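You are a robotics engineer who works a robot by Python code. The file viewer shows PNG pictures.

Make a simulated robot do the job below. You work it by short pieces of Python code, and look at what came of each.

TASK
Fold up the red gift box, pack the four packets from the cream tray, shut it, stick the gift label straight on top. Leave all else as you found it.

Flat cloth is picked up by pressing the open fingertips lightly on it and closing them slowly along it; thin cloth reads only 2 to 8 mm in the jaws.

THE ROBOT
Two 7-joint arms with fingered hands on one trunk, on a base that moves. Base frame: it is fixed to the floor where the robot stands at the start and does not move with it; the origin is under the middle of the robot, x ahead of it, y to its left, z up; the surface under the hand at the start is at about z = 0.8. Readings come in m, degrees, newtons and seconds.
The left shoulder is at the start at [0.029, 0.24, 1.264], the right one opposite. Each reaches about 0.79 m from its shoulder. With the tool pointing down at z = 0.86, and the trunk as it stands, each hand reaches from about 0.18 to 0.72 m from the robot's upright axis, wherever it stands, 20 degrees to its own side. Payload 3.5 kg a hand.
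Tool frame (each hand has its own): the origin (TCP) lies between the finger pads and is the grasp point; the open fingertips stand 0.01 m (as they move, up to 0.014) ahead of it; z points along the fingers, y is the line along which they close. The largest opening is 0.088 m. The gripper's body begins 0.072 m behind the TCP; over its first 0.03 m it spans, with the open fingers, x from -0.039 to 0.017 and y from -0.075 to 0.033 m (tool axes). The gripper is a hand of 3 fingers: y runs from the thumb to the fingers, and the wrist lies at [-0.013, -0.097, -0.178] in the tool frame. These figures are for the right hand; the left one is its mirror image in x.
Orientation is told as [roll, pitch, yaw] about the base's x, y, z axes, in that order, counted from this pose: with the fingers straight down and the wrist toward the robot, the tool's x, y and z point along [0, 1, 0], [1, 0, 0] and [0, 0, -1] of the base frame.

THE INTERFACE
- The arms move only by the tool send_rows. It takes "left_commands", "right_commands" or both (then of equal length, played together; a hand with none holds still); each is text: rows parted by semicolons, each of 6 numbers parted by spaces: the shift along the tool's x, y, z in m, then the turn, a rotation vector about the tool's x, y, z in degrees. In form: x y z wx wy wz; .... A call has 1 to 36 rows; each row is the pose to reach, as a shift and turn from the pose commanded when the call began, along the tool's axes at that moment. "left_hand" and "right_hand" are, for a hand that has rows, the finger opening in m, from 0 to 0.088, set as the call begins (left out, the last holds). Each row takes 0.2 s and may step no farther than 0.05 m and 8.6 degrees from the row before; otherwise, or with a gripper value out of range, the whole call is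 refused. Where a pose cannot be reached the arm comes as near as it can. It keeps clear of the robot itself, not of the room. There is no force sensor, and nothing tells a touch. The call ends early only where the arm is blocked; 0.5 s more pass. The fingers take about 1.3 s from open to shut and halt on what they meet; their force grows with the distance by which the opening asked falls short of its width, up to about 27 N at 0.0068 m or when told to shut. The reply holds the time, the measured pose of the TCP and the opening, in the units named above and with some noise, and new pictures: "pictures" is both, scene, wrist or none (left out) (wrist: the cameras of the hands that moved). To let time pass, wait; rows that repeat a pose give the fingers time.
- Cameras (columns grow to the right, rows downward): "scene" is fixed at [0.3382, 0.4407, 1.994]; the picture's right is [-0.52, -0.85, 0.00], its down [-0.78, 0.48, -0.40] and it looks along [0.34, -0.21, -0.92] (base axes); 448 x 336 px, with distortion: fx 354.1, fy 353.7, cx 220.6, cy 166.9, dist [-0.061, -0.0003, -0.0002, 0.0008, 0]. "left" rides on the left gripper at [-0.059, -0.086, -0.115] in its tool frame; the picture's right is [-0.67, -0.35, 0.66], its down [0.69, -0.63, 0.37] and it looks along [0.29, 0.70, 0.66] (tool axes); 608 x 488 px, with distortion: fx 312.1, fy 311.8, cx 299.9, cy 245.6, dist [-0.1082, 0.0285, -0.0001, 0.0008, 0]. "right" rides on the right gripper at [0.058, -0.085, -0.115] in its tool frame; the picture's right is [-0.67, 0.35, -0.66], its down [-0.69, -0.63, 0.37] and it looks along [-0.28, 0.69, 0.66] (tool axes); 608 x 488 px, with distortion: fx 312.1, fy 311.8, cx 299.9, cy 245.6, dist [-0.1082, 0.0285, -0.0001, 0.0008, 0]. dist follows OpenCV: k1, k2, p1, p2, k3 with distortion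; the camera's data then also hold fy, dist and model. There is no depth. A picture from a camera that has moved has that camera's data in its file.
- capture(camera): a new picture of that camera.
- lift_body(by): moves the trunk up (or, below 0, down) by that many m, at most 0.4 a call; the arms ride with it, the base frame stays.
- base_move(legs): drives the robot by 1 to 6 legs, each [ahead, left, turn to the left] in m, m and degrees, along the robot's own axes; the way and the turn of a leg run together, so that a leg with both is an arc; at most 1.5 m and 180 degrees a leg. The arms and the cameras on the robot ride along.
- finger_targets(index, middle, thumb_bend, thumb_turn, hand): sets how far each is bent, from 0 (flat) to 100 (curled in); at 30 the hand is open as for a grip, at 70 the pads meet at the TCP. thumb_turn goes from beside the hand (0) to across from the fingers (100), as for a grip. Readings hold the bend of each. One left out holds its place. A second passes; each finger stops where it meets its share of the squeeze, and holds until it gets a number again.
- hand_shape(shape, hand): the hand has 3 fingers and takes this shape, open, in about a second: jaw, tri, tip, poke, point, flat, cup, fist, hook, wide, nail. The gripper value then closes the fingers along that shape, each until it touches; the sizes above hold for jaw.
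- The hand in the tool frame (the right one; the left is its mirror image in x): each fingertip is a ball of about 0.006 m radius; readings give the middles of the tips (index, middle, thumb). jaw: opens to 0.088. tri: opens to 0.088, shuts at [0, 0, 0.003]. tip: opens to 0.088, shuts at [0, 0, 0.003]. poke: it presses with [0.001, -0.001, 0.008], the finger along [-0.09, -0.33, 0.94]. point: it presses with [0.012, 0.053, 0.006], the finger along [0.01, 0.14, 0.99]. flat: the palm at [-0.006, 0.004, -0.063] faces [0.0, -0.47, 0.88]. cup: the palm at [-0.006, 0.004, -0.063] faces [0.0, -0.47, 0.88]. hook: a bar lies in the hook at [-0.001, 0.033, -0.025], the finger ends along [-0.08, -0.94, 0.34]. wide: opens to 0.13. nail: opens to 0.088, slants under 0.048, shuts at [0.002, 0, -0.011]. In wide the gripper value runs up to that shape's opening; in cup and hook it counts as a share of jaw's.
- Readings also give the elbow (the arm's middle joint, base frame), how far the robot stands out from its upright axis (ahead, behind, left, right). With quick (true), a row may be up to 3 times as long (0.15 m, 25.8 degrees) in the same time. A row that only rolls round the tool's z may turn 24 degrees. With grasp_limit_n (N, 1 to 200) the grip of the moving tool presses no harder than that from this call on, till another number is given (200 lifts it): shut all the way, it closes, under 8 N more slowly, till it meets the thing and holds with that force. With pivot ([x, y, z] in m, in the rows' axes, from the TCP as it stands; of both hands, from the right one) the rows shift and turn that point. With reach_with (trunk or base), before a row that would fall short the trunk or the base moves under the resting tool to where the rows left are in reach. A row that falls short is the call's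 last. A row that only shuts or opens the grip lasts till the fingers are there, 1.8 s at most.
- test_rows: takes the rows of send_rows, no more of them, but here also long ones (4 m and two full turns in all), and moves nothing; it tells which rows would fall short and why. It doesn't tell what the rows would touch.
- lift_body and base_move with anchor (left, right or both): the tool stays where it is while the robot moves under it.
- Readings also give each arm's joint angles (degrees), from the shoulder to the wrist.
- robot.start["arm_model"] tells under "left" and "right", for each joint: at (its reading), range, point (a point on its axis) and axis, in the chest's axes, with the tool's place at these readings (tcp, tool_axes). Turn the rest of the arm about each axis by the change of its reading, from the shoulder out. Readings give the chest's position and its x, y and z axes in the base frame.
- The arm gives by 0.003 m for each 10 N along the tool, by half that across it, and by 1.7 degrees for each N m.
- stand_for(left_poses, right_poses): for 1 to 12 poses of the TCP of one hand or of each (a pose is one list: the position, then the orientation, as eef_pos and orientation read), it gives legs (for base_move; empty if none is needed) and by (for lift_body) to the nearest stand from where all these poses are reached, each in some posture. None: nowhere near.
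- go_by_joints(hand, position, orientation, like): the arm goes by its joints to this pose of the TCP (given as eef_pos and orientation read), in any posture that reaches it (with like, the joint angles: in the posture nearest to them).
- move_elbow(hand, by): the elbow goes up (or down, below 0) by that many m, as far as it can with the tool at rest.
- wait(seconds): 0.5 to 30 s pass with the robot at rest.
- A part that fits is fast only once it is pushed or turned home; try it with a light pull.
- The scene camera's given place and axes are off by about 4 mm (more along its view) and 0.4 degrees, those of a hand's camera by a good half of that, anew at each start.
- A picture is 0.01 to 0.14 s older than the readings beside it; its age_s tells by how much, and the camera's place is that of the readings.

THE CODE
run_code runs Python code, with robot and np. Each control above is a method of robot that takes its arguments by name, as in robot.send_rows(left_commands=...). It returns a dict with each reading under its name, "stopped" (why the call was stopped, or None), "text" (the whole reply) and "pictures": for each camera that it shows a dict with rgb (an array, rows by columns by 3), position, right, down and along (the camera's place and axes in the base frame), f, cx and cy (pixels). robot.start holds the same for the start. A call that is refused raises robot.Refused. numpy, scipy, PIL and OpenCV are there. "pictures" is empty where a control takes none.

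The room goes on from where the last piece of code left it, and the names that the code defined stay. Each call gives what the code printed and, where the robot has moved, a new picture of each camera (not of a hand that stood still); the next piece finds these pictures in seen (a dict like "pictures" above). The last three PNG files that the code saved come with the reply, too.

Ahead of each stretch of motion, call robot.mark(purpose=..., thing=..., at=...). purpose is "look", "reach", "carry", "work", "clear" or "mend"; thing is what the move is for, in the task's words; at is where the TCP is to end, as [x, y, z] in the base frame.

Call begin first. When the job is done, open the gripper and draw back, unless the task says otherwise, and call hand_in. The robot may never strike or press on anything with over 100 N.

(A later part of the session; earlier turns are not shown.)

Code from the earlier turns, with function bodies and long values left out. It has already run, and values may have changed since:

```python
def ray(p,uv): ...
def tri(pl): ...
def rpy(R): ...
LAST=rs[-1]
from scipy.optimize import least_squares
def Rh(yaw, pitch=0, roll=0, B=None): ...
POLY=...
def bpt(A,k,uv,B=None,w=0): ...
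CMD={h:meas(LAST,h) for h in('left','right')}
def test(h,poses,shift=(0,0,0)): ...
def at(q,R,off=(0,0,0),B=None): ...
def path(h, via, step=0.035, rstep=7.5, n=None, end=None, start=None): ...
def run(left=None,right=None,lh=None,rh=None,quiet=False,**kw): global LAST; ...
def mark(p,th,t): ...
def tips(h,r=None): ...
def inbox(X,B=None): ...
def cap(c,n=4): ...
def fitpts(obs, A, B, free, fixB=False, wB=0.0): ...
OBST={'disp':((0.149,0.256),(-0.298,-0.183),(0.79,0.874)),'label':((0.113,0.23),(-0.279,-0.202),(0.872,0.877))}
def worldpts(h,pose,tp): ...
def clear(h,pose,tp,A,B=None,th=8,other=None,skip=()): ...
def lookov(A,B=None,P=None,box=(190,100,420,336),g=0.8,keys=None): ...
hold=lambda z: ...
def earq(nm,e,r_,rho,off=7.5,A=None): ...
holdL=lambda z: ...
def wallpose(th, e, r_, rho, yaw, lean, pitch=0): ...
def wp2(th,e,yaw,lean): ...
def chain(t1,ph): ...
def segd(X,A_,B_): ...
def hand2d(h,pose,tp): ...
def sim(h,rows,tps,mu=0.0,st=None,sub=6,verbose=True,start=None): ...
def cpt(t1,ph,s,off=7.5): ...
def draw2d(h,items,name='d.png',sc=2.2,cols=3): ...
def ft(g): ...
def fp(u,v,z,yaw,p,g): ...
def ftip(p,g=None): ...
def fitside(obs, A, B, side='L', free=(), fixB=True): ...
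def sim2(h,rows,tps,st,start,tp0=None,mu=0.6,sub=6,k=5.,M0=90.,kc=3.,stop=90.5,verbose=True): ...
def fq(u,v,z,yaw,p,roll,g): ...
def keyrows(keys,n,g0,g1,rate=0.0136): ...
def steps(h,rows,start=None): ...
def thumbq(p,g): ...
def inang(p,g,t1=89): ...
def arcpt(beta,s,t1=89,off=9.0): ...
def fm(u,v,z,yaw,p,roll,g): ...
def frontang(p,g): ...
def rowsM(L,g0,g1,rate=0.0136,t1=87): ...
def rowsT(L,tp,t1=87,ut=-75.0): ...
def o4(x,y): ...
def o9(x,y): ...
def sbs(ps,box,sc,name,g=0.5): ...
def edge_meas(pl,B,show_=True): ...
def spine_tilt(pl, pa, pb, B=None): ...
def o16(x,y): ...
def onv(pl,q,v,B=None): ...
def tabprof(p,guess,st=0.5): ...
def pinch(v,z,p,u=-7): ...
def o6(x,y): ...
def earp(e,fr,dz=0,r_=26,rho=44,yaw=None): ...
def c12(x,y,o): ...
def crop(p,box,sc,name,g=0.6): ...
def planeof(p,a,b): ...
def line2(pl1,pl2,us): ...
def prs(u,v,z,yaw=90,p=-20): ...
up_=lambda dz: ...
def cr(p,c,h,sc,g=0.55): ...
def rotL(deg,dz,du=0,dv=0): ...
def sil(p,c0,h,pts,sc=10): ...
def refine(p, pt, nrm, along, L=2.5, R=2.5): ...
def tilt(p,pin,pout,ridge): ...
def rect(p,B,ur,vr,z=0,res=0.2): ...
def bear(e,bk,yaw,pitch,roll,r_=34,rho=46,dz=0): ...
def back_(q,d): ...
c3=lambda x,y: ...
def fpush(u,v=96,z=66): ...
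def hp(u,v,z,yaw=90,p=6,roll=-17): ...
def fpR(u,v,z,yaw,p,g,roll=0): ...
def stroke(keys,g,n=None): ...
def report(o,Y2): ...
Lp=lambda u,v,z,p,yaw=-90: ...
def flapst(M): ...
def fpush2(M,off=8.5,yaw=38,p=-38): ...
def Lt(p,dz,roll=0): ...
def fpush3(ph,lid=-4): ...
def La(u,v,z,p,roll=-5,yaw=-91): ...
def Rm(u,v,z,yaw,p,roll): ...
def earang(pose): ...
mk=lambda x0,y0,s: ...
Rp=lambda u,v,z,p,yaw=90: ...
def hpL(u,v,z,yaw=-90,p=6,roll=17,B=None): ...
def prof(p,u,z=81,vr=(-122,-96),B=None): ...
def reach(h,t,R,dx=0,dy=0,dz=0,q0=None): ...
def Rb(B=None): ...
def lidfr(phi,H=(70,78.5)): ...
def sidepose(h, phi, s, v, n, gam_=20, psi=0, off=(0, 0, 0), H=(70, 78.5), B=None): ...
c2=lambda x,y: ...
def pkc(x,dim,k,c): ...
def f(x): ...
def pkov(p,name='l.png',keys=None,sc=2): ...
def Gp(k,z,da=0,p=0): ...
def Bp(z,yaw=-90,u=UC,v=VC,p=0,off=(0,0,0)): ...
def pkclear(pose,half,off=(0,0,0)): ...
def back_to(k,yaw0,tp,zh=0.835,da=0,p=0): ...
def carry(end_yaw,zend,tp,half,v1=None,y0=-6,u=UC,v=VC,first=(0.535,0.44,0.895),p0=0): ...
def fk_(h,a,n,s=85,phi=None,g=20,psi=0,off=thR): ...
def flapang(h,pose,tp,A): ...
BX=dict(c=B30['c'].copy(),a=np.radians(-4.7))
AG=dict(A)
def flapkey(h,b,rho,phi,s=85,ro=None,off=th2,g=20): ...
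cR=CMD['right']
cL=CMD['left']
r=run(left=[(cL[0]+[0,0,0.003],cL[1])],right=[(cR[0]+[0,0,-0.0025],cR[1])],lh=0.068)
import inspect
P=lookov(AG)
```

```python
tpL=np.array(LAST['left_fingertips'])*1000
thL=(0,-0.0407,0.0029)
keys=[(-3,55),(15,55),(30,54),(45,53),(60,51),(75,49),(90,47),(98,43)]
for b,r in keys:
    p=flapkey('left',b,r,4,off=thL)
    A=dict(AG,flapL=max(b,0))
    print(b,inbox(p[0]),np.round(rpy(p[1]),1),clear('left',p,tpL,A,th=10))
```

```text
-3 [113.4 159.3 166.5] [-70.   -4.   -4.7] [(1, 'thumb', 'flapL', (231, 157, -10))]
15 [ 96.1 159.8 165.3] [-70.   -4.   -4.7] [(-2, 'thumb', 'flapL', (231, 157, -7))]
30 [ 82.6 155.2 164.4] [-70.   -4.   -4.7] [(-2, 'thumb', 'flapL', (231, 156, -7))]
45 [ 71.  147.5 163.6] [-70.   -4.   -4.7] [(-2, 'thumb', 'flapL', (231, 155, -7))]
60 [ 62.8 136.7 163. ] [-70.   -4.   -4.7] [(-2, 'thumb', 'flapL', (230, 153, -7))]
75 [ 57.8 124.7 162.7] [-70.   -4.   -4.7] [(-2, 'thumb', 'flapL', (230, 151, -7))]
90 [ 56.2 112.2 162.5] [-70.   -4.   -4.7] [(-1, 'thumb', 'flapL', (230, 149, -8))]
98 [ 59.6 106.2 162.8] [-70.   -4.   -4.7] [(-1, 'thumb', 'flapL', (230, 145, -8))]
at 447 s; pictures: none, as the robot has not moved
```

```python
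k0=flapkey('left',-6,55,4,off=thL)
via=[at((-2,2,75),Rh(0,0,4)),at((-8,25,112),Rh(0,-1,-8)),at((-12,105,140),Rh(0,-2,-35)),at((-6,178,160),Rh(0,-3,-58)),at((40,198,167),Rh(0,-4,-68)),(at((105,192,168),k0[1])),(at((120,174,167),k0[1])),k0]
pa=path('left',via,step=0.04,end=0.010)
oth=worldpts('right',CMD['right'],np.array(LAST['right_fingertips'])*1000)
for p in pa: print(inbox(p[0]),np.round(rpy(p[1])),clear('left',p,tpL,AG,th=9,other=oth))
print(test('left',pa))
```

```text
[-2.4  2.2 78.7] [ 4. -0. -5.] []
[ -6.6  15.5 103.8] [-4. -1. -5.] []
[ -8.6  32.6 116.8] [-11.  -1.  -5.] []
[ -9.9  53.3 125.5] [-19.  -1.  -5.] []
[-11.   76.3 132.2] [-26.  -2.  -5.] []
[-11.8  99.6 138.4] [-33.  -2.  -5.] []
[-12.3 123.5 145.2] [-41.  -2.  -5.] []
[-11.4 149.  151.8] [-48.  -2.  -5.] []
[ -8.1 171.8 158. ] [-55.  -3.  -5.] []
[  6.2 187.8 163.5] [-63.  -3.  -5.] []
[ 42.8 198.2 167.1] [-68.  -4.  -5.] []
[ 82.1 196.8 167.8] [-70.  -4.  -5.] []
[111.3 187.9 167.8] [-70.  -4.  -5.] [(8, 'thumb', 'flapL', (232, 185, -8))]
[120.  170.8 166.9] [-70.  -4.  -5.] [(8, 'thumb', 'flapL', (231, 168, -17))]
[116.3 158.6 166.7] [-70.  -4.  -5.] [(4, 'thumb', 'flapL', (231, 156, -13))]
['every row is in reach']
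at 447 s; pictures: scene
```

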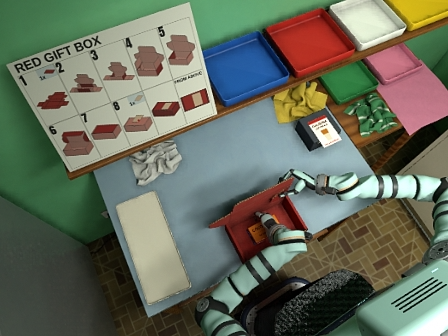

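```python
via=[at((-2,2,75),Rh(0,0,4)),at((-8,25,112),Rh(0,-1,-8)),at((-12,105,140),Rh(0,-2,-35)),at((-6,180,160),Rh(0,-3,-58)),at((40,203,167),Rh(0,-4,-68)),(at((107,197,168),k0[1])),(at((122,178,167),k0[1])),k0]
pa=path('left',via,step=0.04,end=0.010)
print([clear('left',p,tpL,AG,th=9,other=oth) for p in pa])
mark('reach','left flap of the lid',k0[0])
r=run(left=pa)
print(inbox(tips('left')), inbox(tips('right')))
P=lookov(AG)
```

```text
[[], [], [], [], [], [], [], [], [], [], [], [], [], [], [(4, 'thumb', 'flapL', (231, 156, -13))]]
{"left joints allow a turn about the tool's z of": [90.0, -130.0]}
left pos [0.6362 0.3176 0.9683] box [116.2 159.9 166.3] rpy [-69.8, -4.1, -4.8] err mm [-0.   1.3 -0.4] deg [ 0.2 -0.1 -0.1] gap 0.068 bend [39.0, 39.0, 39.0, 99.0]
   tips [[-5.0, 40.0, 2.7], [8.8, 40.9, 4.1], [-0.2, -39.3, 2.7]] q [29.3, 50.0, -30.2, 95.8, 118.9, -31.7, 24.0]
[[155.8 155.6 172.9]
 [157.6 159.  159.6]
 [ 77.  157.4 162.7]] [[ 64.  -64.4 174.6]
 [ 64.1 -71.4 161. ]
 [ 48.5 -64.5 169.1]]
at 451 s; pictures: scene, left, s.png, l.png, r.png
```

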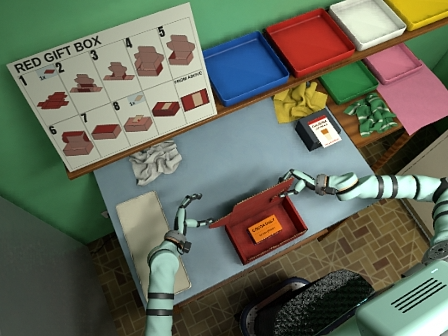

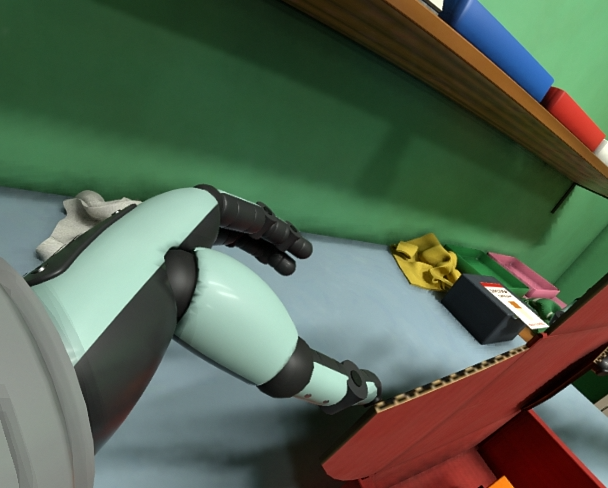

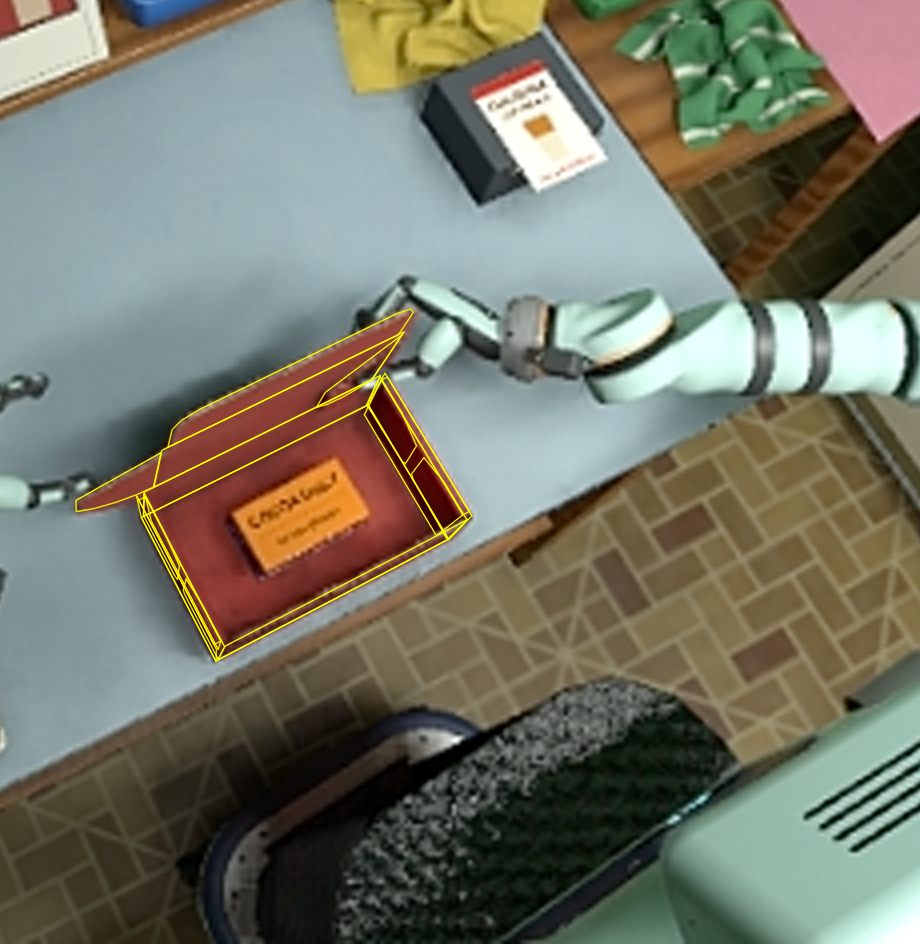

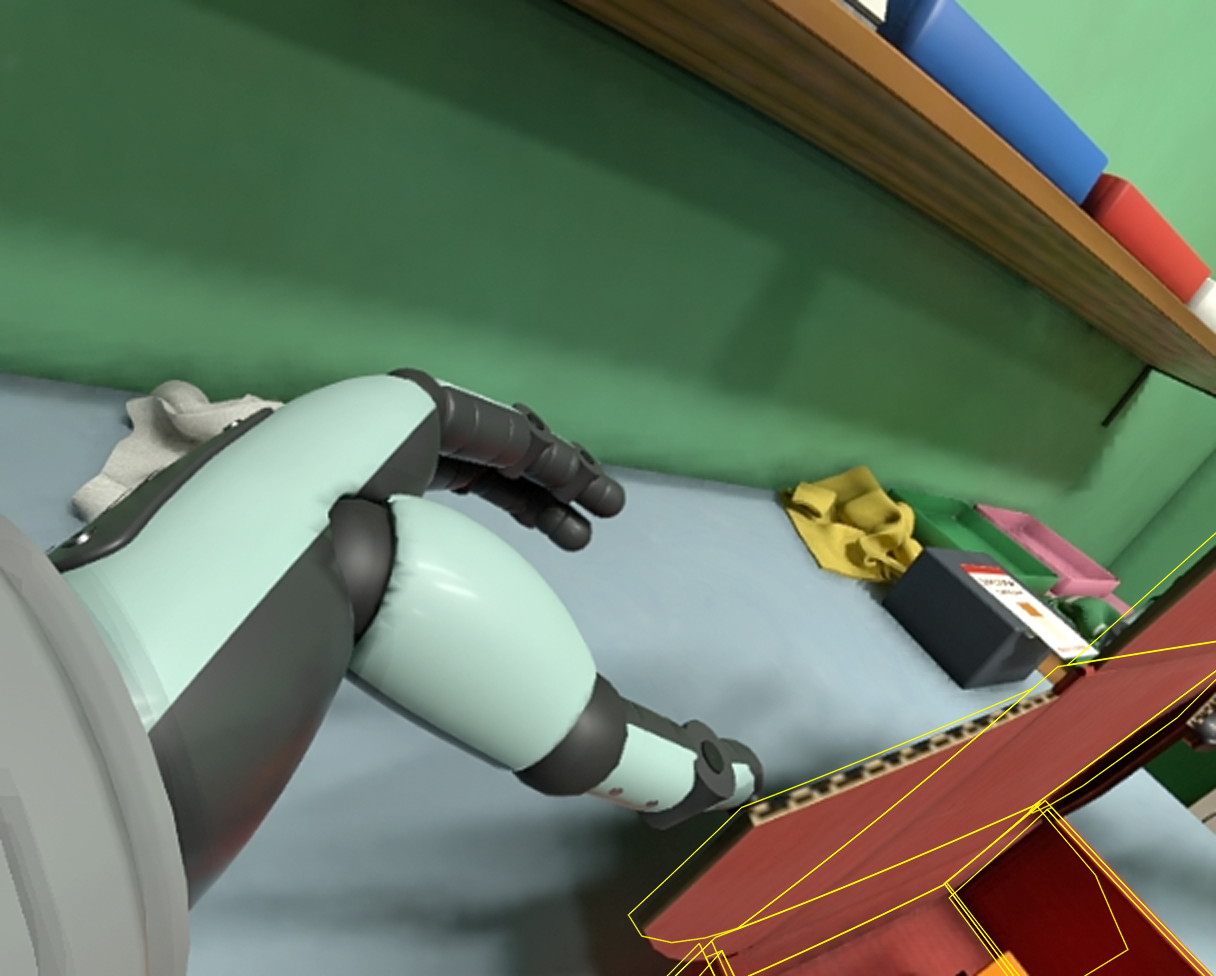

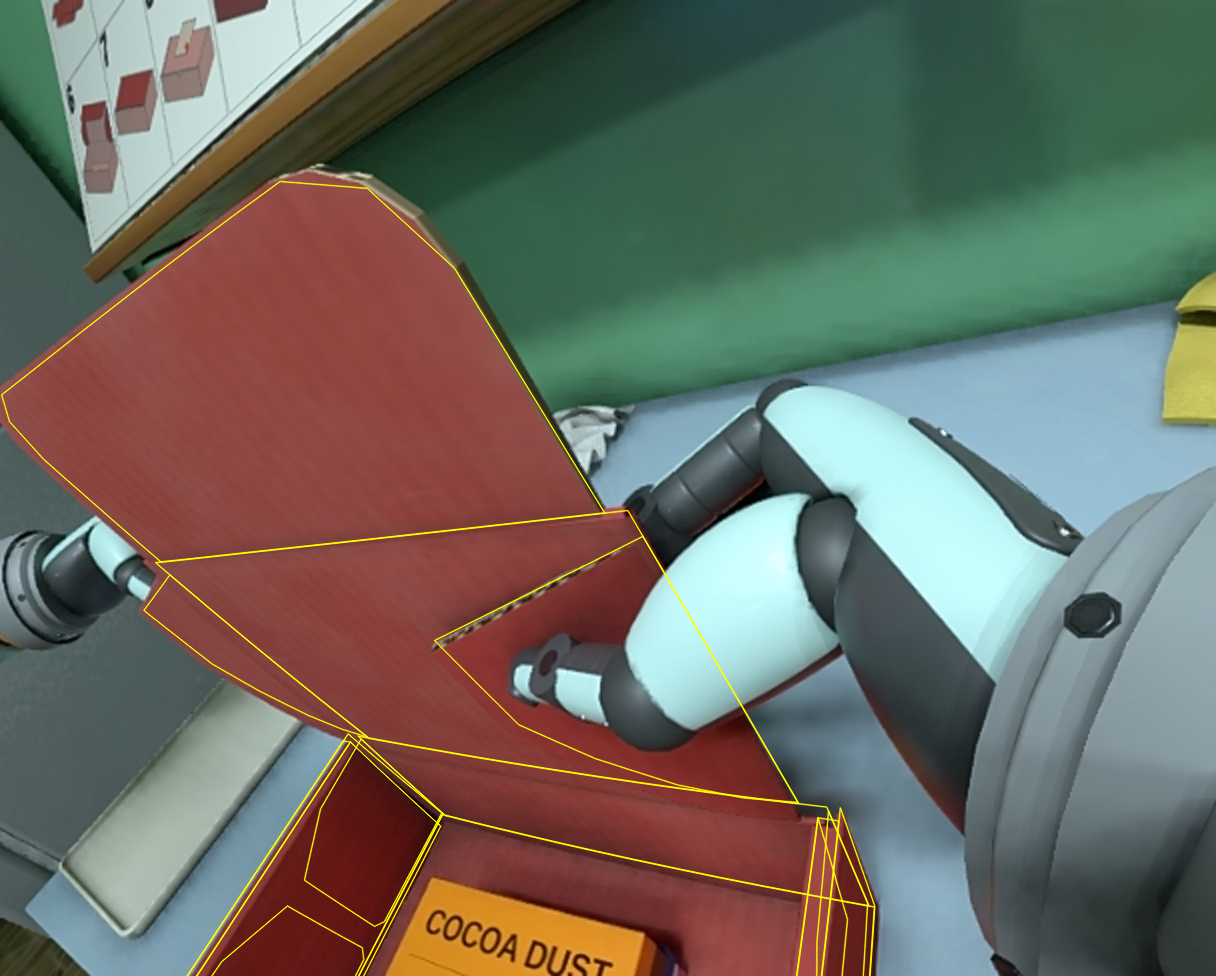

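```python
crop(P['left'],(300,300,608,488),4,'c1.png',0.7)
crop(P['right'],(0,200,200,400),5,'c2.png',0.8)
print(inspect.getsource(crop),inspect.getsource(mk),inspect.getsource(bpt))
```

```text
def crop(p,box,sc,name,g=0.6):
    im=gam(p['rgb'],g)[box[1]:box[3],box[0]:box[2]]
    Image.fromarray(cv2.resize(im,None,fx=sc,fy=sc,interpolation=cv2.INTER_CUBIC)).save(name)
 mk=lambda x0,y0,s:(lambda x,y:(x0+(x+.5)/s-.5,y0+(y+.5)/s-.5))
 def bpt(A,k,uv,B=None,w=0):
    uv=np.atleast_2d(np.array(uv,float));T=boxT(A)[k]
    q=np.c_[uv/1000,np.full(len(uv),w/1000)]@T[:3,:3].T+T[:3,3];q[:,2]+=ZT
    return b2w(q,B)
at 451 s; pictures: c1.png, c2.png
```

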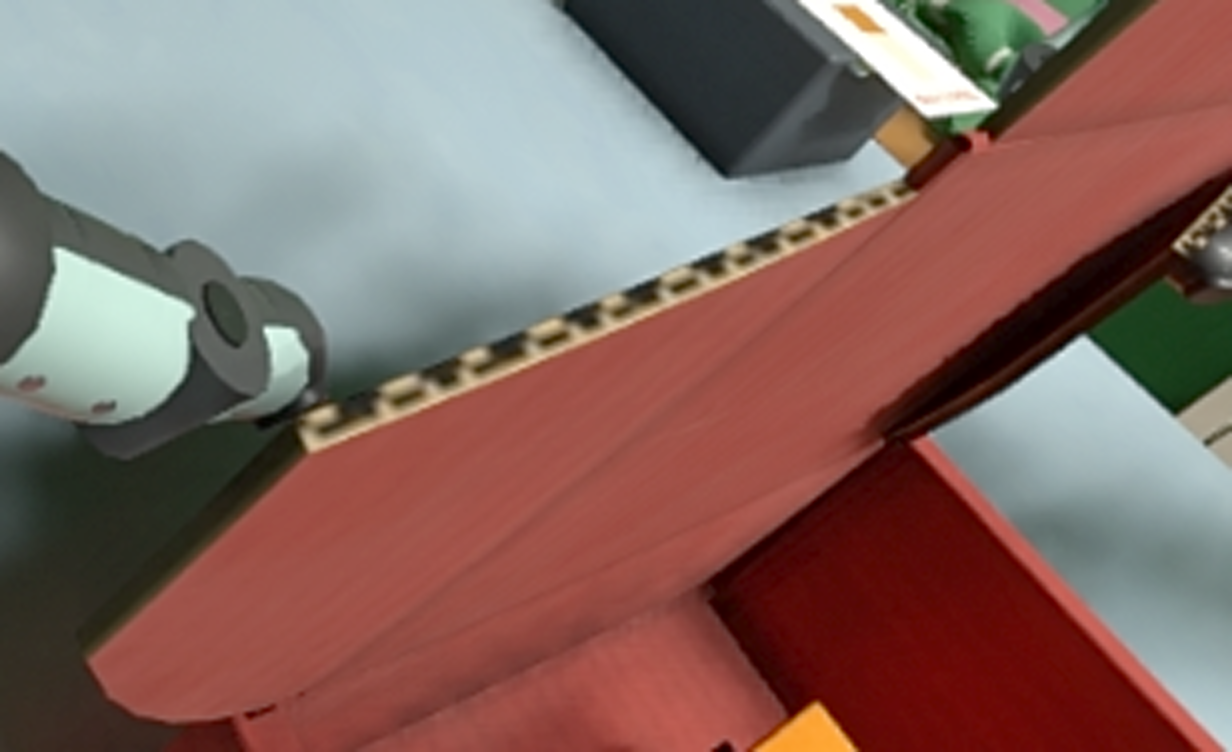

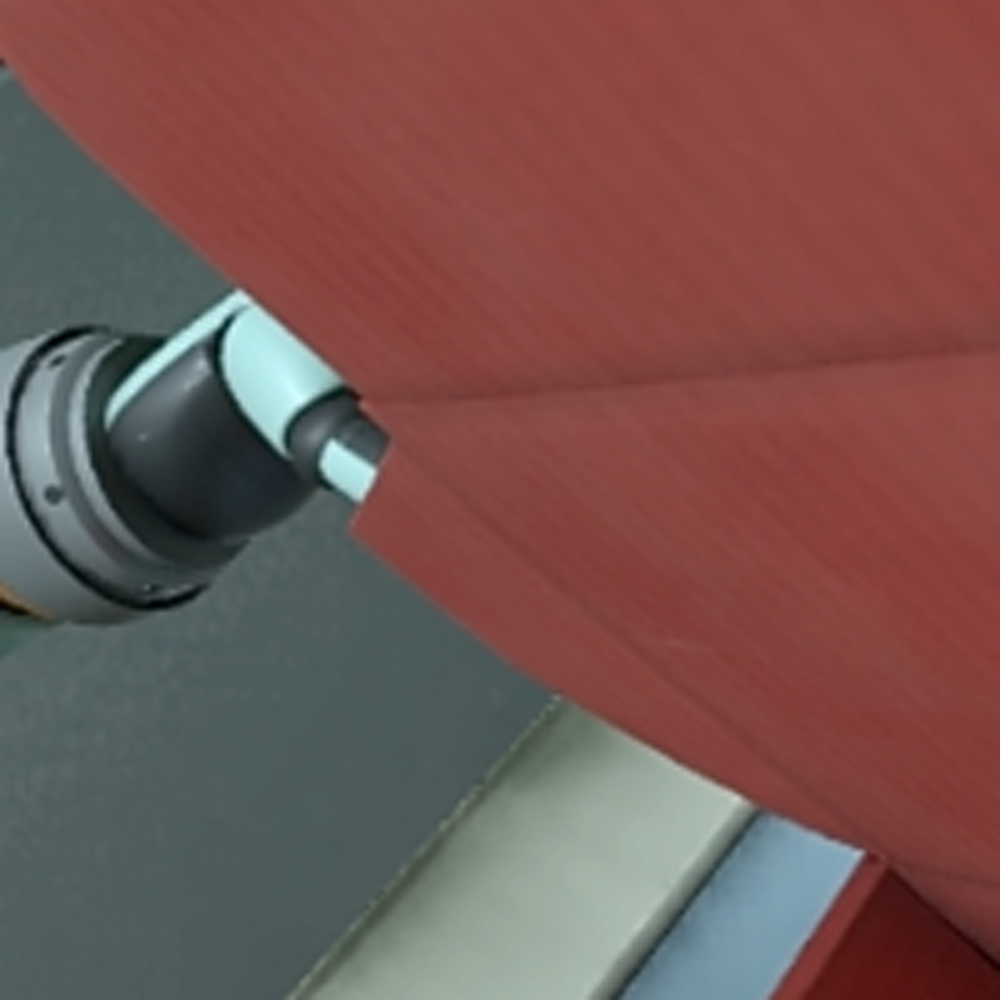

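```python
m1=mk(300,300,4);m2=mk(0,200,5)
for nm,a,b,uv in [('tipTop',(306,452),(350,530),(245,171)),('creaseTop',(912,195),(390,438),(267,102))]:
    X=tri([(P['left'],m1(*a)),(P['right'],m2(*b))]);print(nm,X if not isinstance(X,tuple) else X, inbox(X if not isinstance(X,tuple) else X[0]),inbox(bpt(AG,'flapL',uv,w=1.25)))
# left camera alone: translation that fits
obs=[(m1(306,452),'flapL',(245,171)),(m1(90,658),'flapL',(202,171)),(m1(912,195),'flapL',(267,102)),(m1(985,148),'lid',(274,97))]
def f(x):
    o=[]
    for px,k,uv in obs:
        X=bpt(AG,k,uv,w=1.25)[0]+Rb()@x/1000;d=ray(P['left'],px)[0];e=X-P['left']['position'];o+=list((e-d*(e@d))*1000)
    return np.r_[o,x*0.05]
s=least_squares(f,np.zeros(3));print(s.x,s.fun.round(1))
```

```text
tipTop (array([0.5807, 0.3331, 0.9784]), [np.float64(3.1), np.float64(1.0)]) [ 59.6 170.8 176.4] [[ 60.9 171.  176. ]]
creaseTop (array([0.5725, 0.2657, 1.0028]), [np.float64(1.8), np.float64(0.9)]) [ 57.  103.  200.8] [[ 59.6 102.  197.9]]
[-2.8183 -0.0429  1.9019] [-0.4 -0.9  0.8  0.1  0.8 -0.5  0.1  0.1 -0.1  0.3  0.1 -0.2 -0.1 -0.   0.1]
at 451 s; pictures: none, as the robot has not moved
```

```python
thL=(0,-0.0395,0.0027)
keys=[(0,55),(15,55),(30,54),(45,52.5),(60,50.5)]
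ps=[flapkey('left',b,r,6,ro=4,off=thL) for b,r in keys]
pa=path('left',ps,step=0.010)
print(len(pa),test('left',pa))
mark('work','left flap of the lid',flapkey('left',95,45,6,ro=4,off=thL)[0])
r=run(left=pa)
print(inbox(tips('left')), inbox(tips('right')))
P=lookov(dict(AG,flapL=60,lid=5))
```

```text
7 ['every row is in reach']
{"left joints allow a turn about the tool's z of": [90.0, 0.0]}
left pos [0.5766 0.2998 0.9623] box [ 58.2 137.3 160.3] rpy [-69.8, -4.0, -5.0] err mm [-0.9  1.1 -0.9] deg [ 0.2 -0.  -0.3] gap 0.0695 bend [39.0, 39.0, 38.0, 99.0]
   tips [[-5.0, 40.0, 2.7], [8.8, 40.9, 4.1], [0.9, -42.5, 3.1]] q [23.8, 56.6, -35.2, 109.3, 109.1, -20.1, 29.6]
[[ 97.8 132.8 166.8]
 [ 99.7 136.2 153.5]
 [ 15.9 134.9 155.4]] [[ 62.8 -62.5 173. ]
 [ 62.9 -68.1 159.6]
 [ 47.9 -65.8 166.9]]
at 452 s; pictures: scene, left, s.png, l.png, r.png
```

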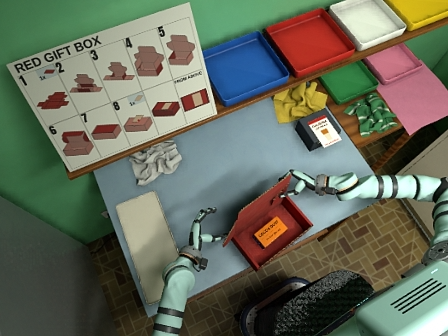

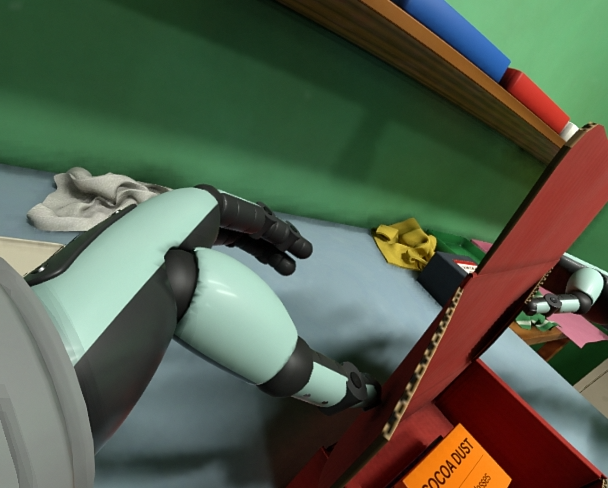

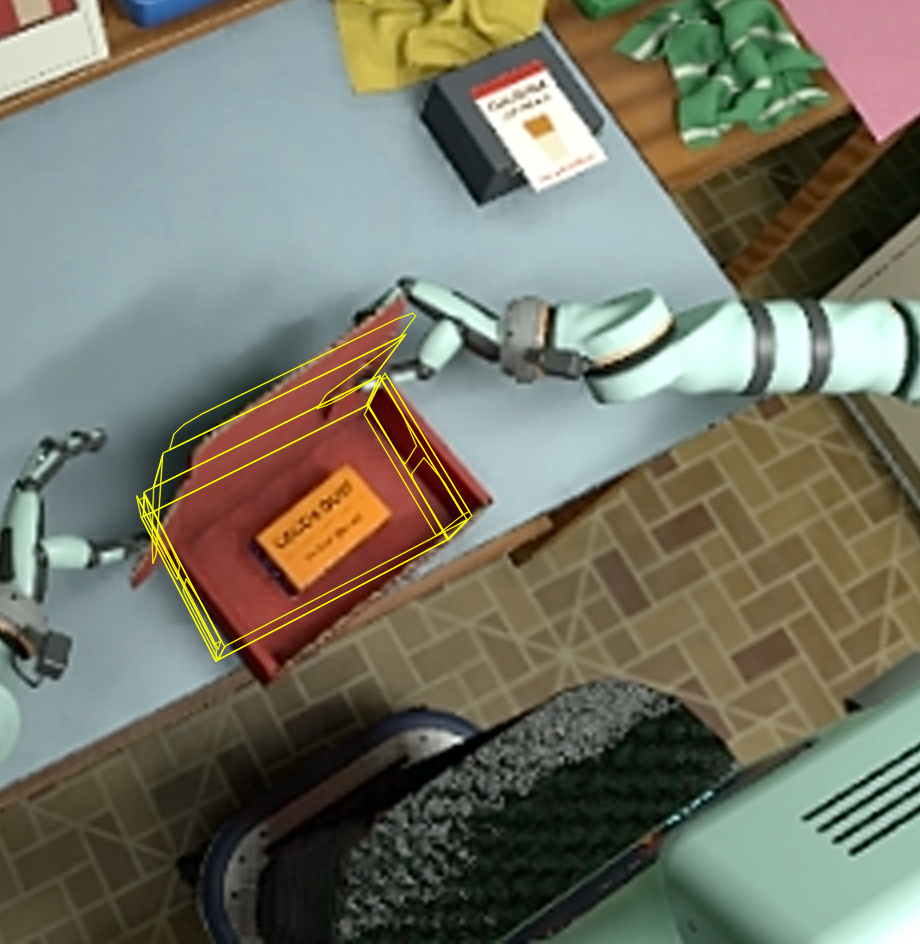

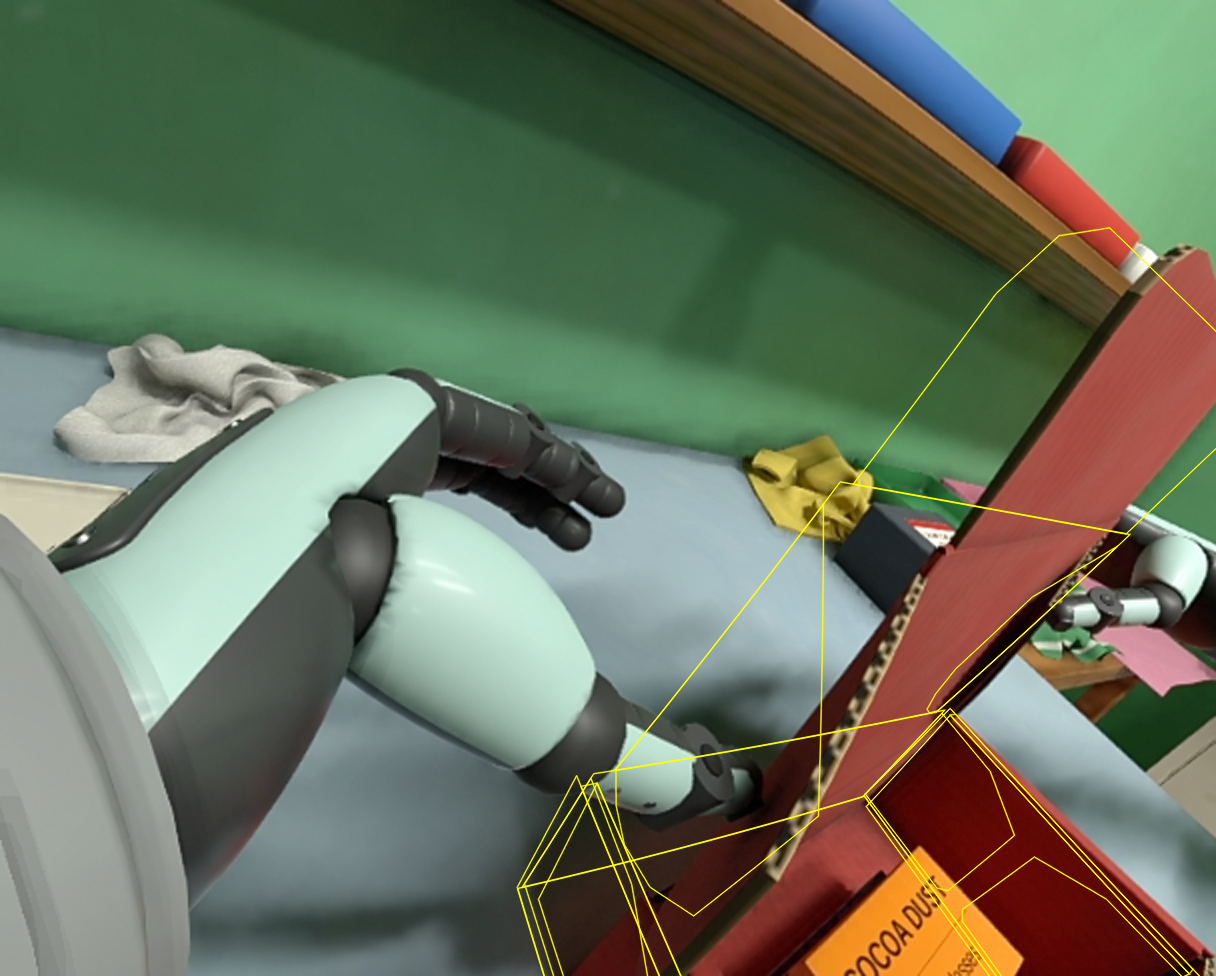

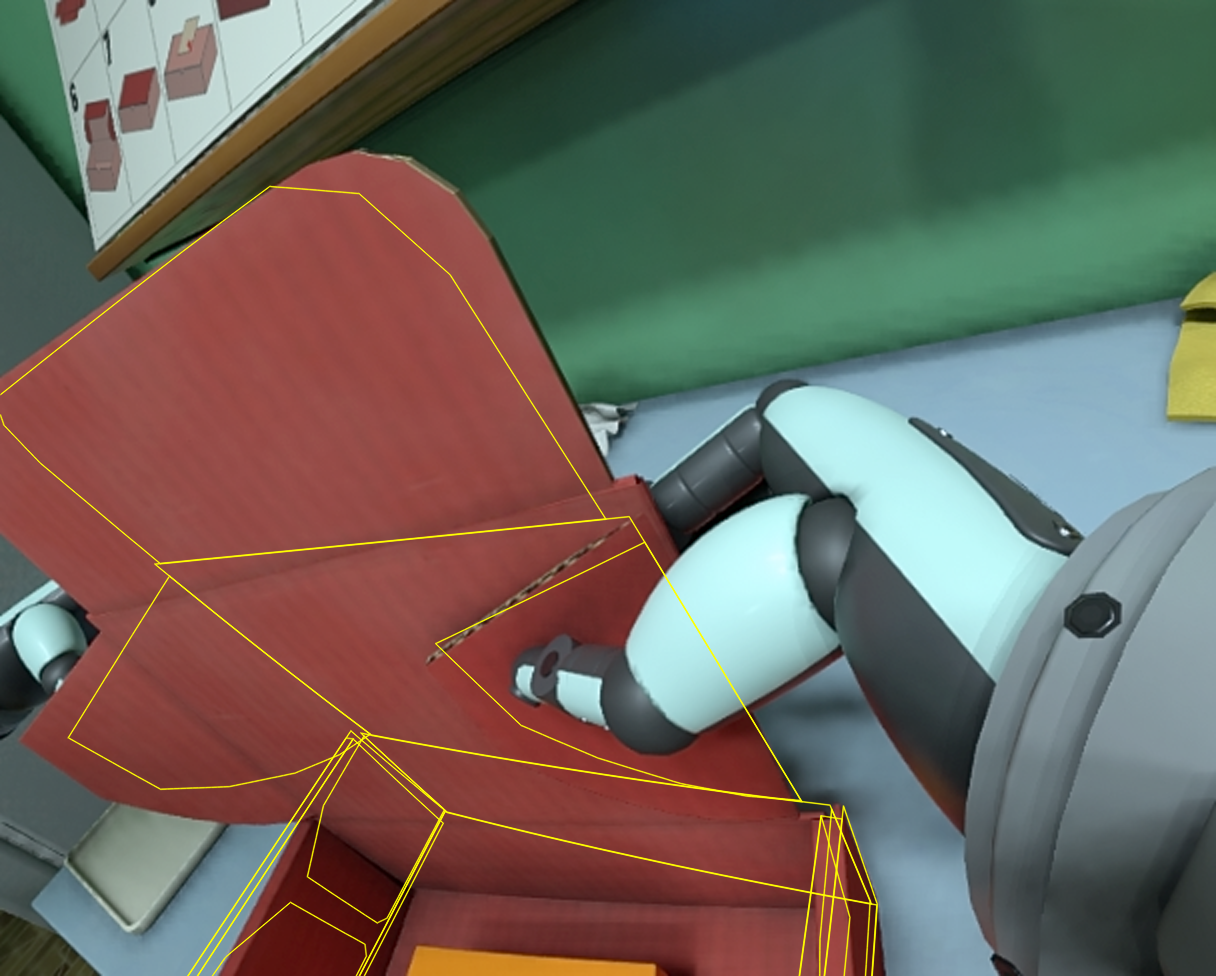

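```python
z2=mk(0,0,2)
crop(P['scene'],(205,165,325,280),8,'c1.png',0.8)
crop(P['right'],(0,200,450,488),3,'c2.png',0.7)
crop(P['left'],(300,100,608,488),3,'c3.png',0.7)
```

```text
at 452 s; pictures: c1.png, c2.png, c3.png
```

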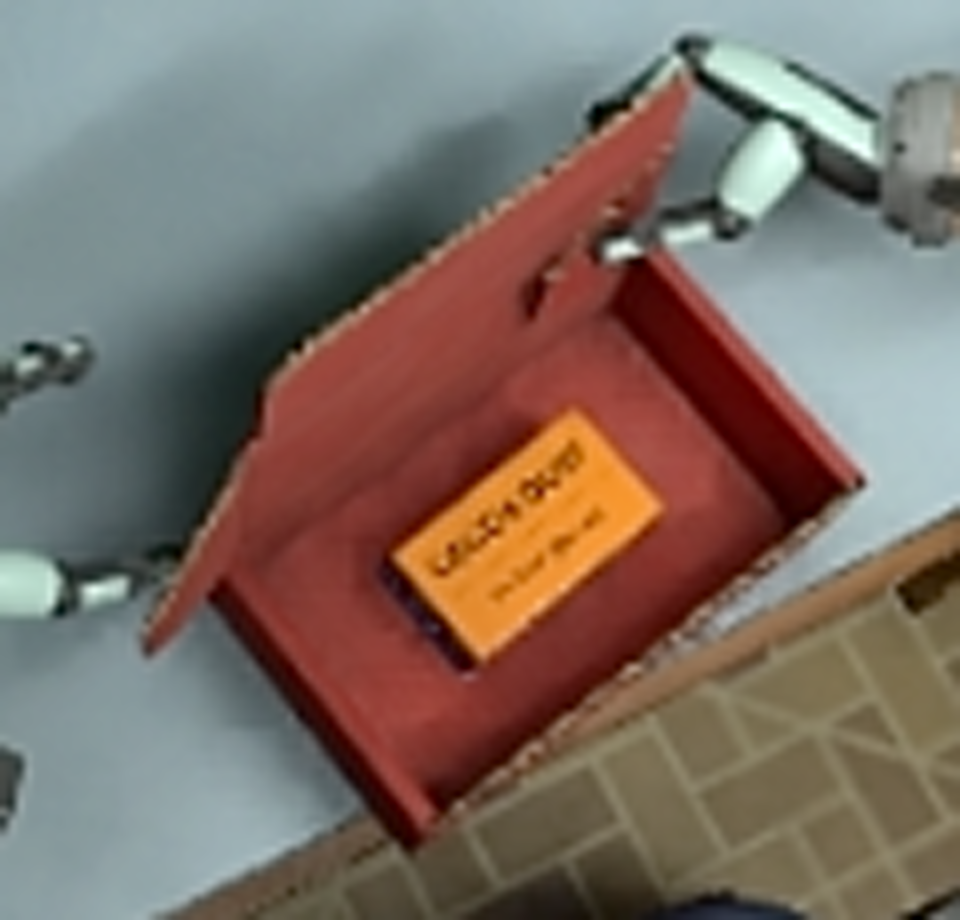

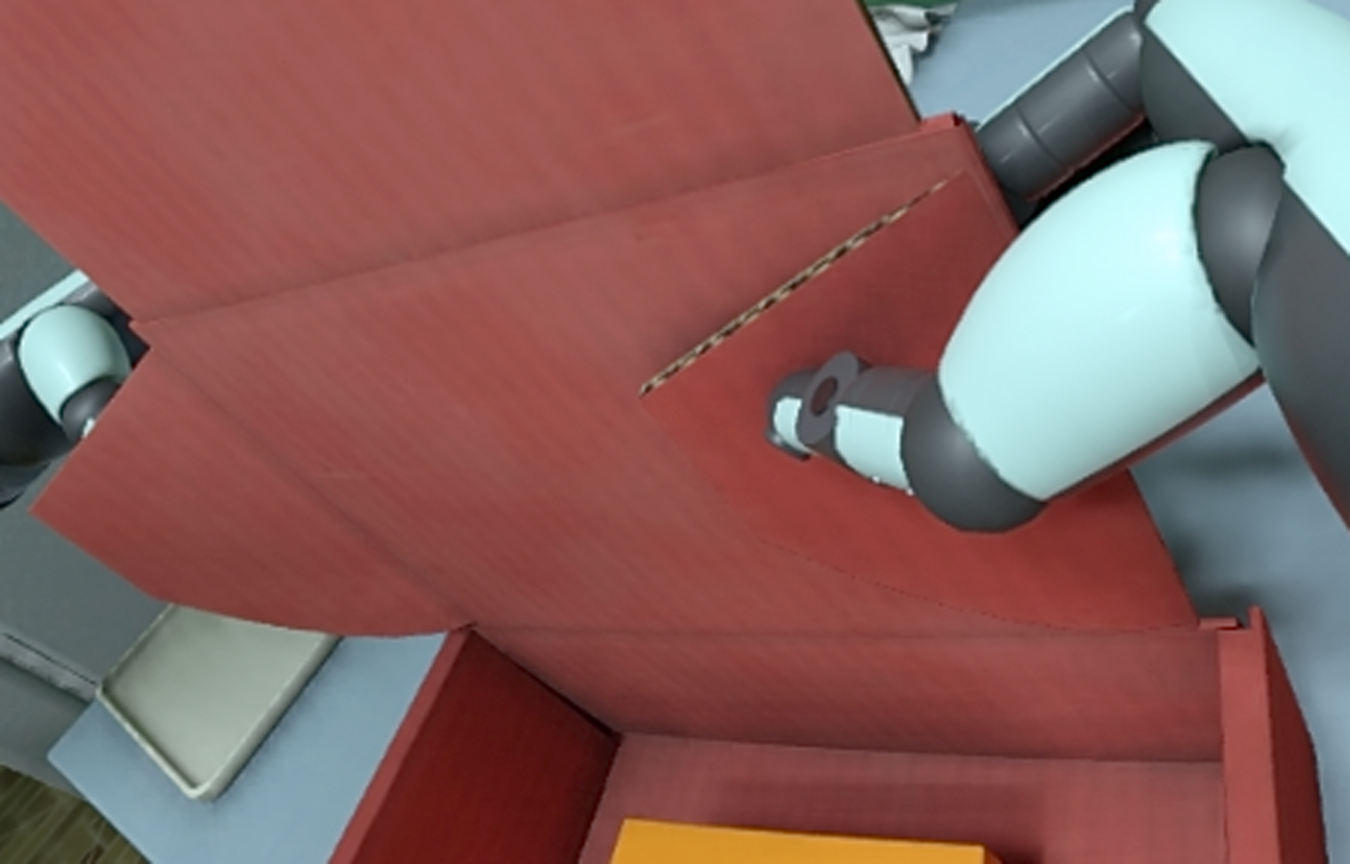

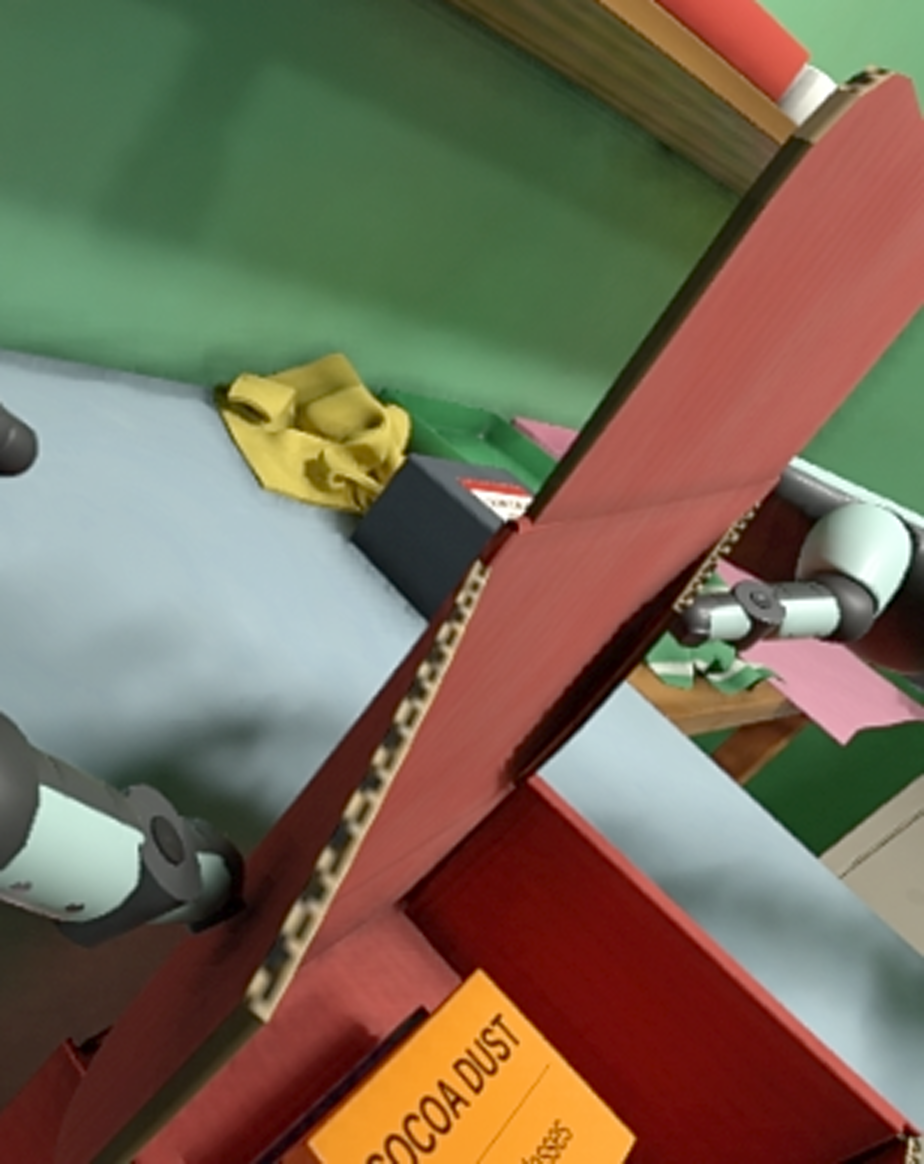

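```python
ms=mk(205,165,8);mr=mk(0,200,3);ml=mk(300,100,3)
Ps,Pl,Pr=P['scene'],P['left'],P['right']
obs=[(Ps,ms(864,484),'outR',(-68,-192)),(Ps,ms(415,848),'outL',(-68,192)),(Ps,ms(148,655),'flapL',(245,171)),
(Pr,mr(30,511),'flapL',(245,171),1.25),(Pr,mr(150,346),'flapL',(267,102),1.25),(Pr,mr(131,323),'lid',(274,102),1.25),(Pr,mr(955,121),'lid',(274,-102),1.25),(Pr,mr(620,733),'base',(66.2,105.2),1.25),(Pr,mr(1256,607),'outR',(68,-192),-1.25),(Pr,mr(641,398),'flapR',(245,-171),-1.25),
(Pl,ml(266,1020),'flapL',(245,171),1.25),(Pl,ml(488,568),'flapL',(267,102),1.25),(Pl,ml(398,903),'base',(66.2,-105.2),1.25),(Pr,z2(458,192),'tuck',(325,-97),1.25),(Pl,ml(808,143),'tuck',(325,97),1.25)]
BX0=dict(BX)
A1,B1=fitpts(obs,dict(AG,flapL=20),dict(c=BX['c']+[-0.015,-0.025],a=BX['a']+0.18),['lid','flapL','flapR','tuck'])
_=lookov(A1,B1,P)
print(inbox(tips('left'),B1),inbox(tips('right'),B1))
```

```text
c [0.4862 0.1578] yaw 5.71 {'lid': -0.6, 'flapL': 22.5, 'flapR': 171.7, 'tuck': 0.4} res [1.5 3.3 7.2 1.  2.8 2.5 1.8 1.2 0.6 1.9 0.8 2.7 3.2 8.3 8.4]
[[142.3 120.7 166.8]
 [144.7 123.8 153.5]
 [ 62.1 137.6 155.4]] [[ 72.5 -65.1 173. ]
 [ 71.6 -70.6 159.6]
 [ 57.3 -65.6 166.9]]
at 452 s; pictures: s.png, l.png, r.png
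```

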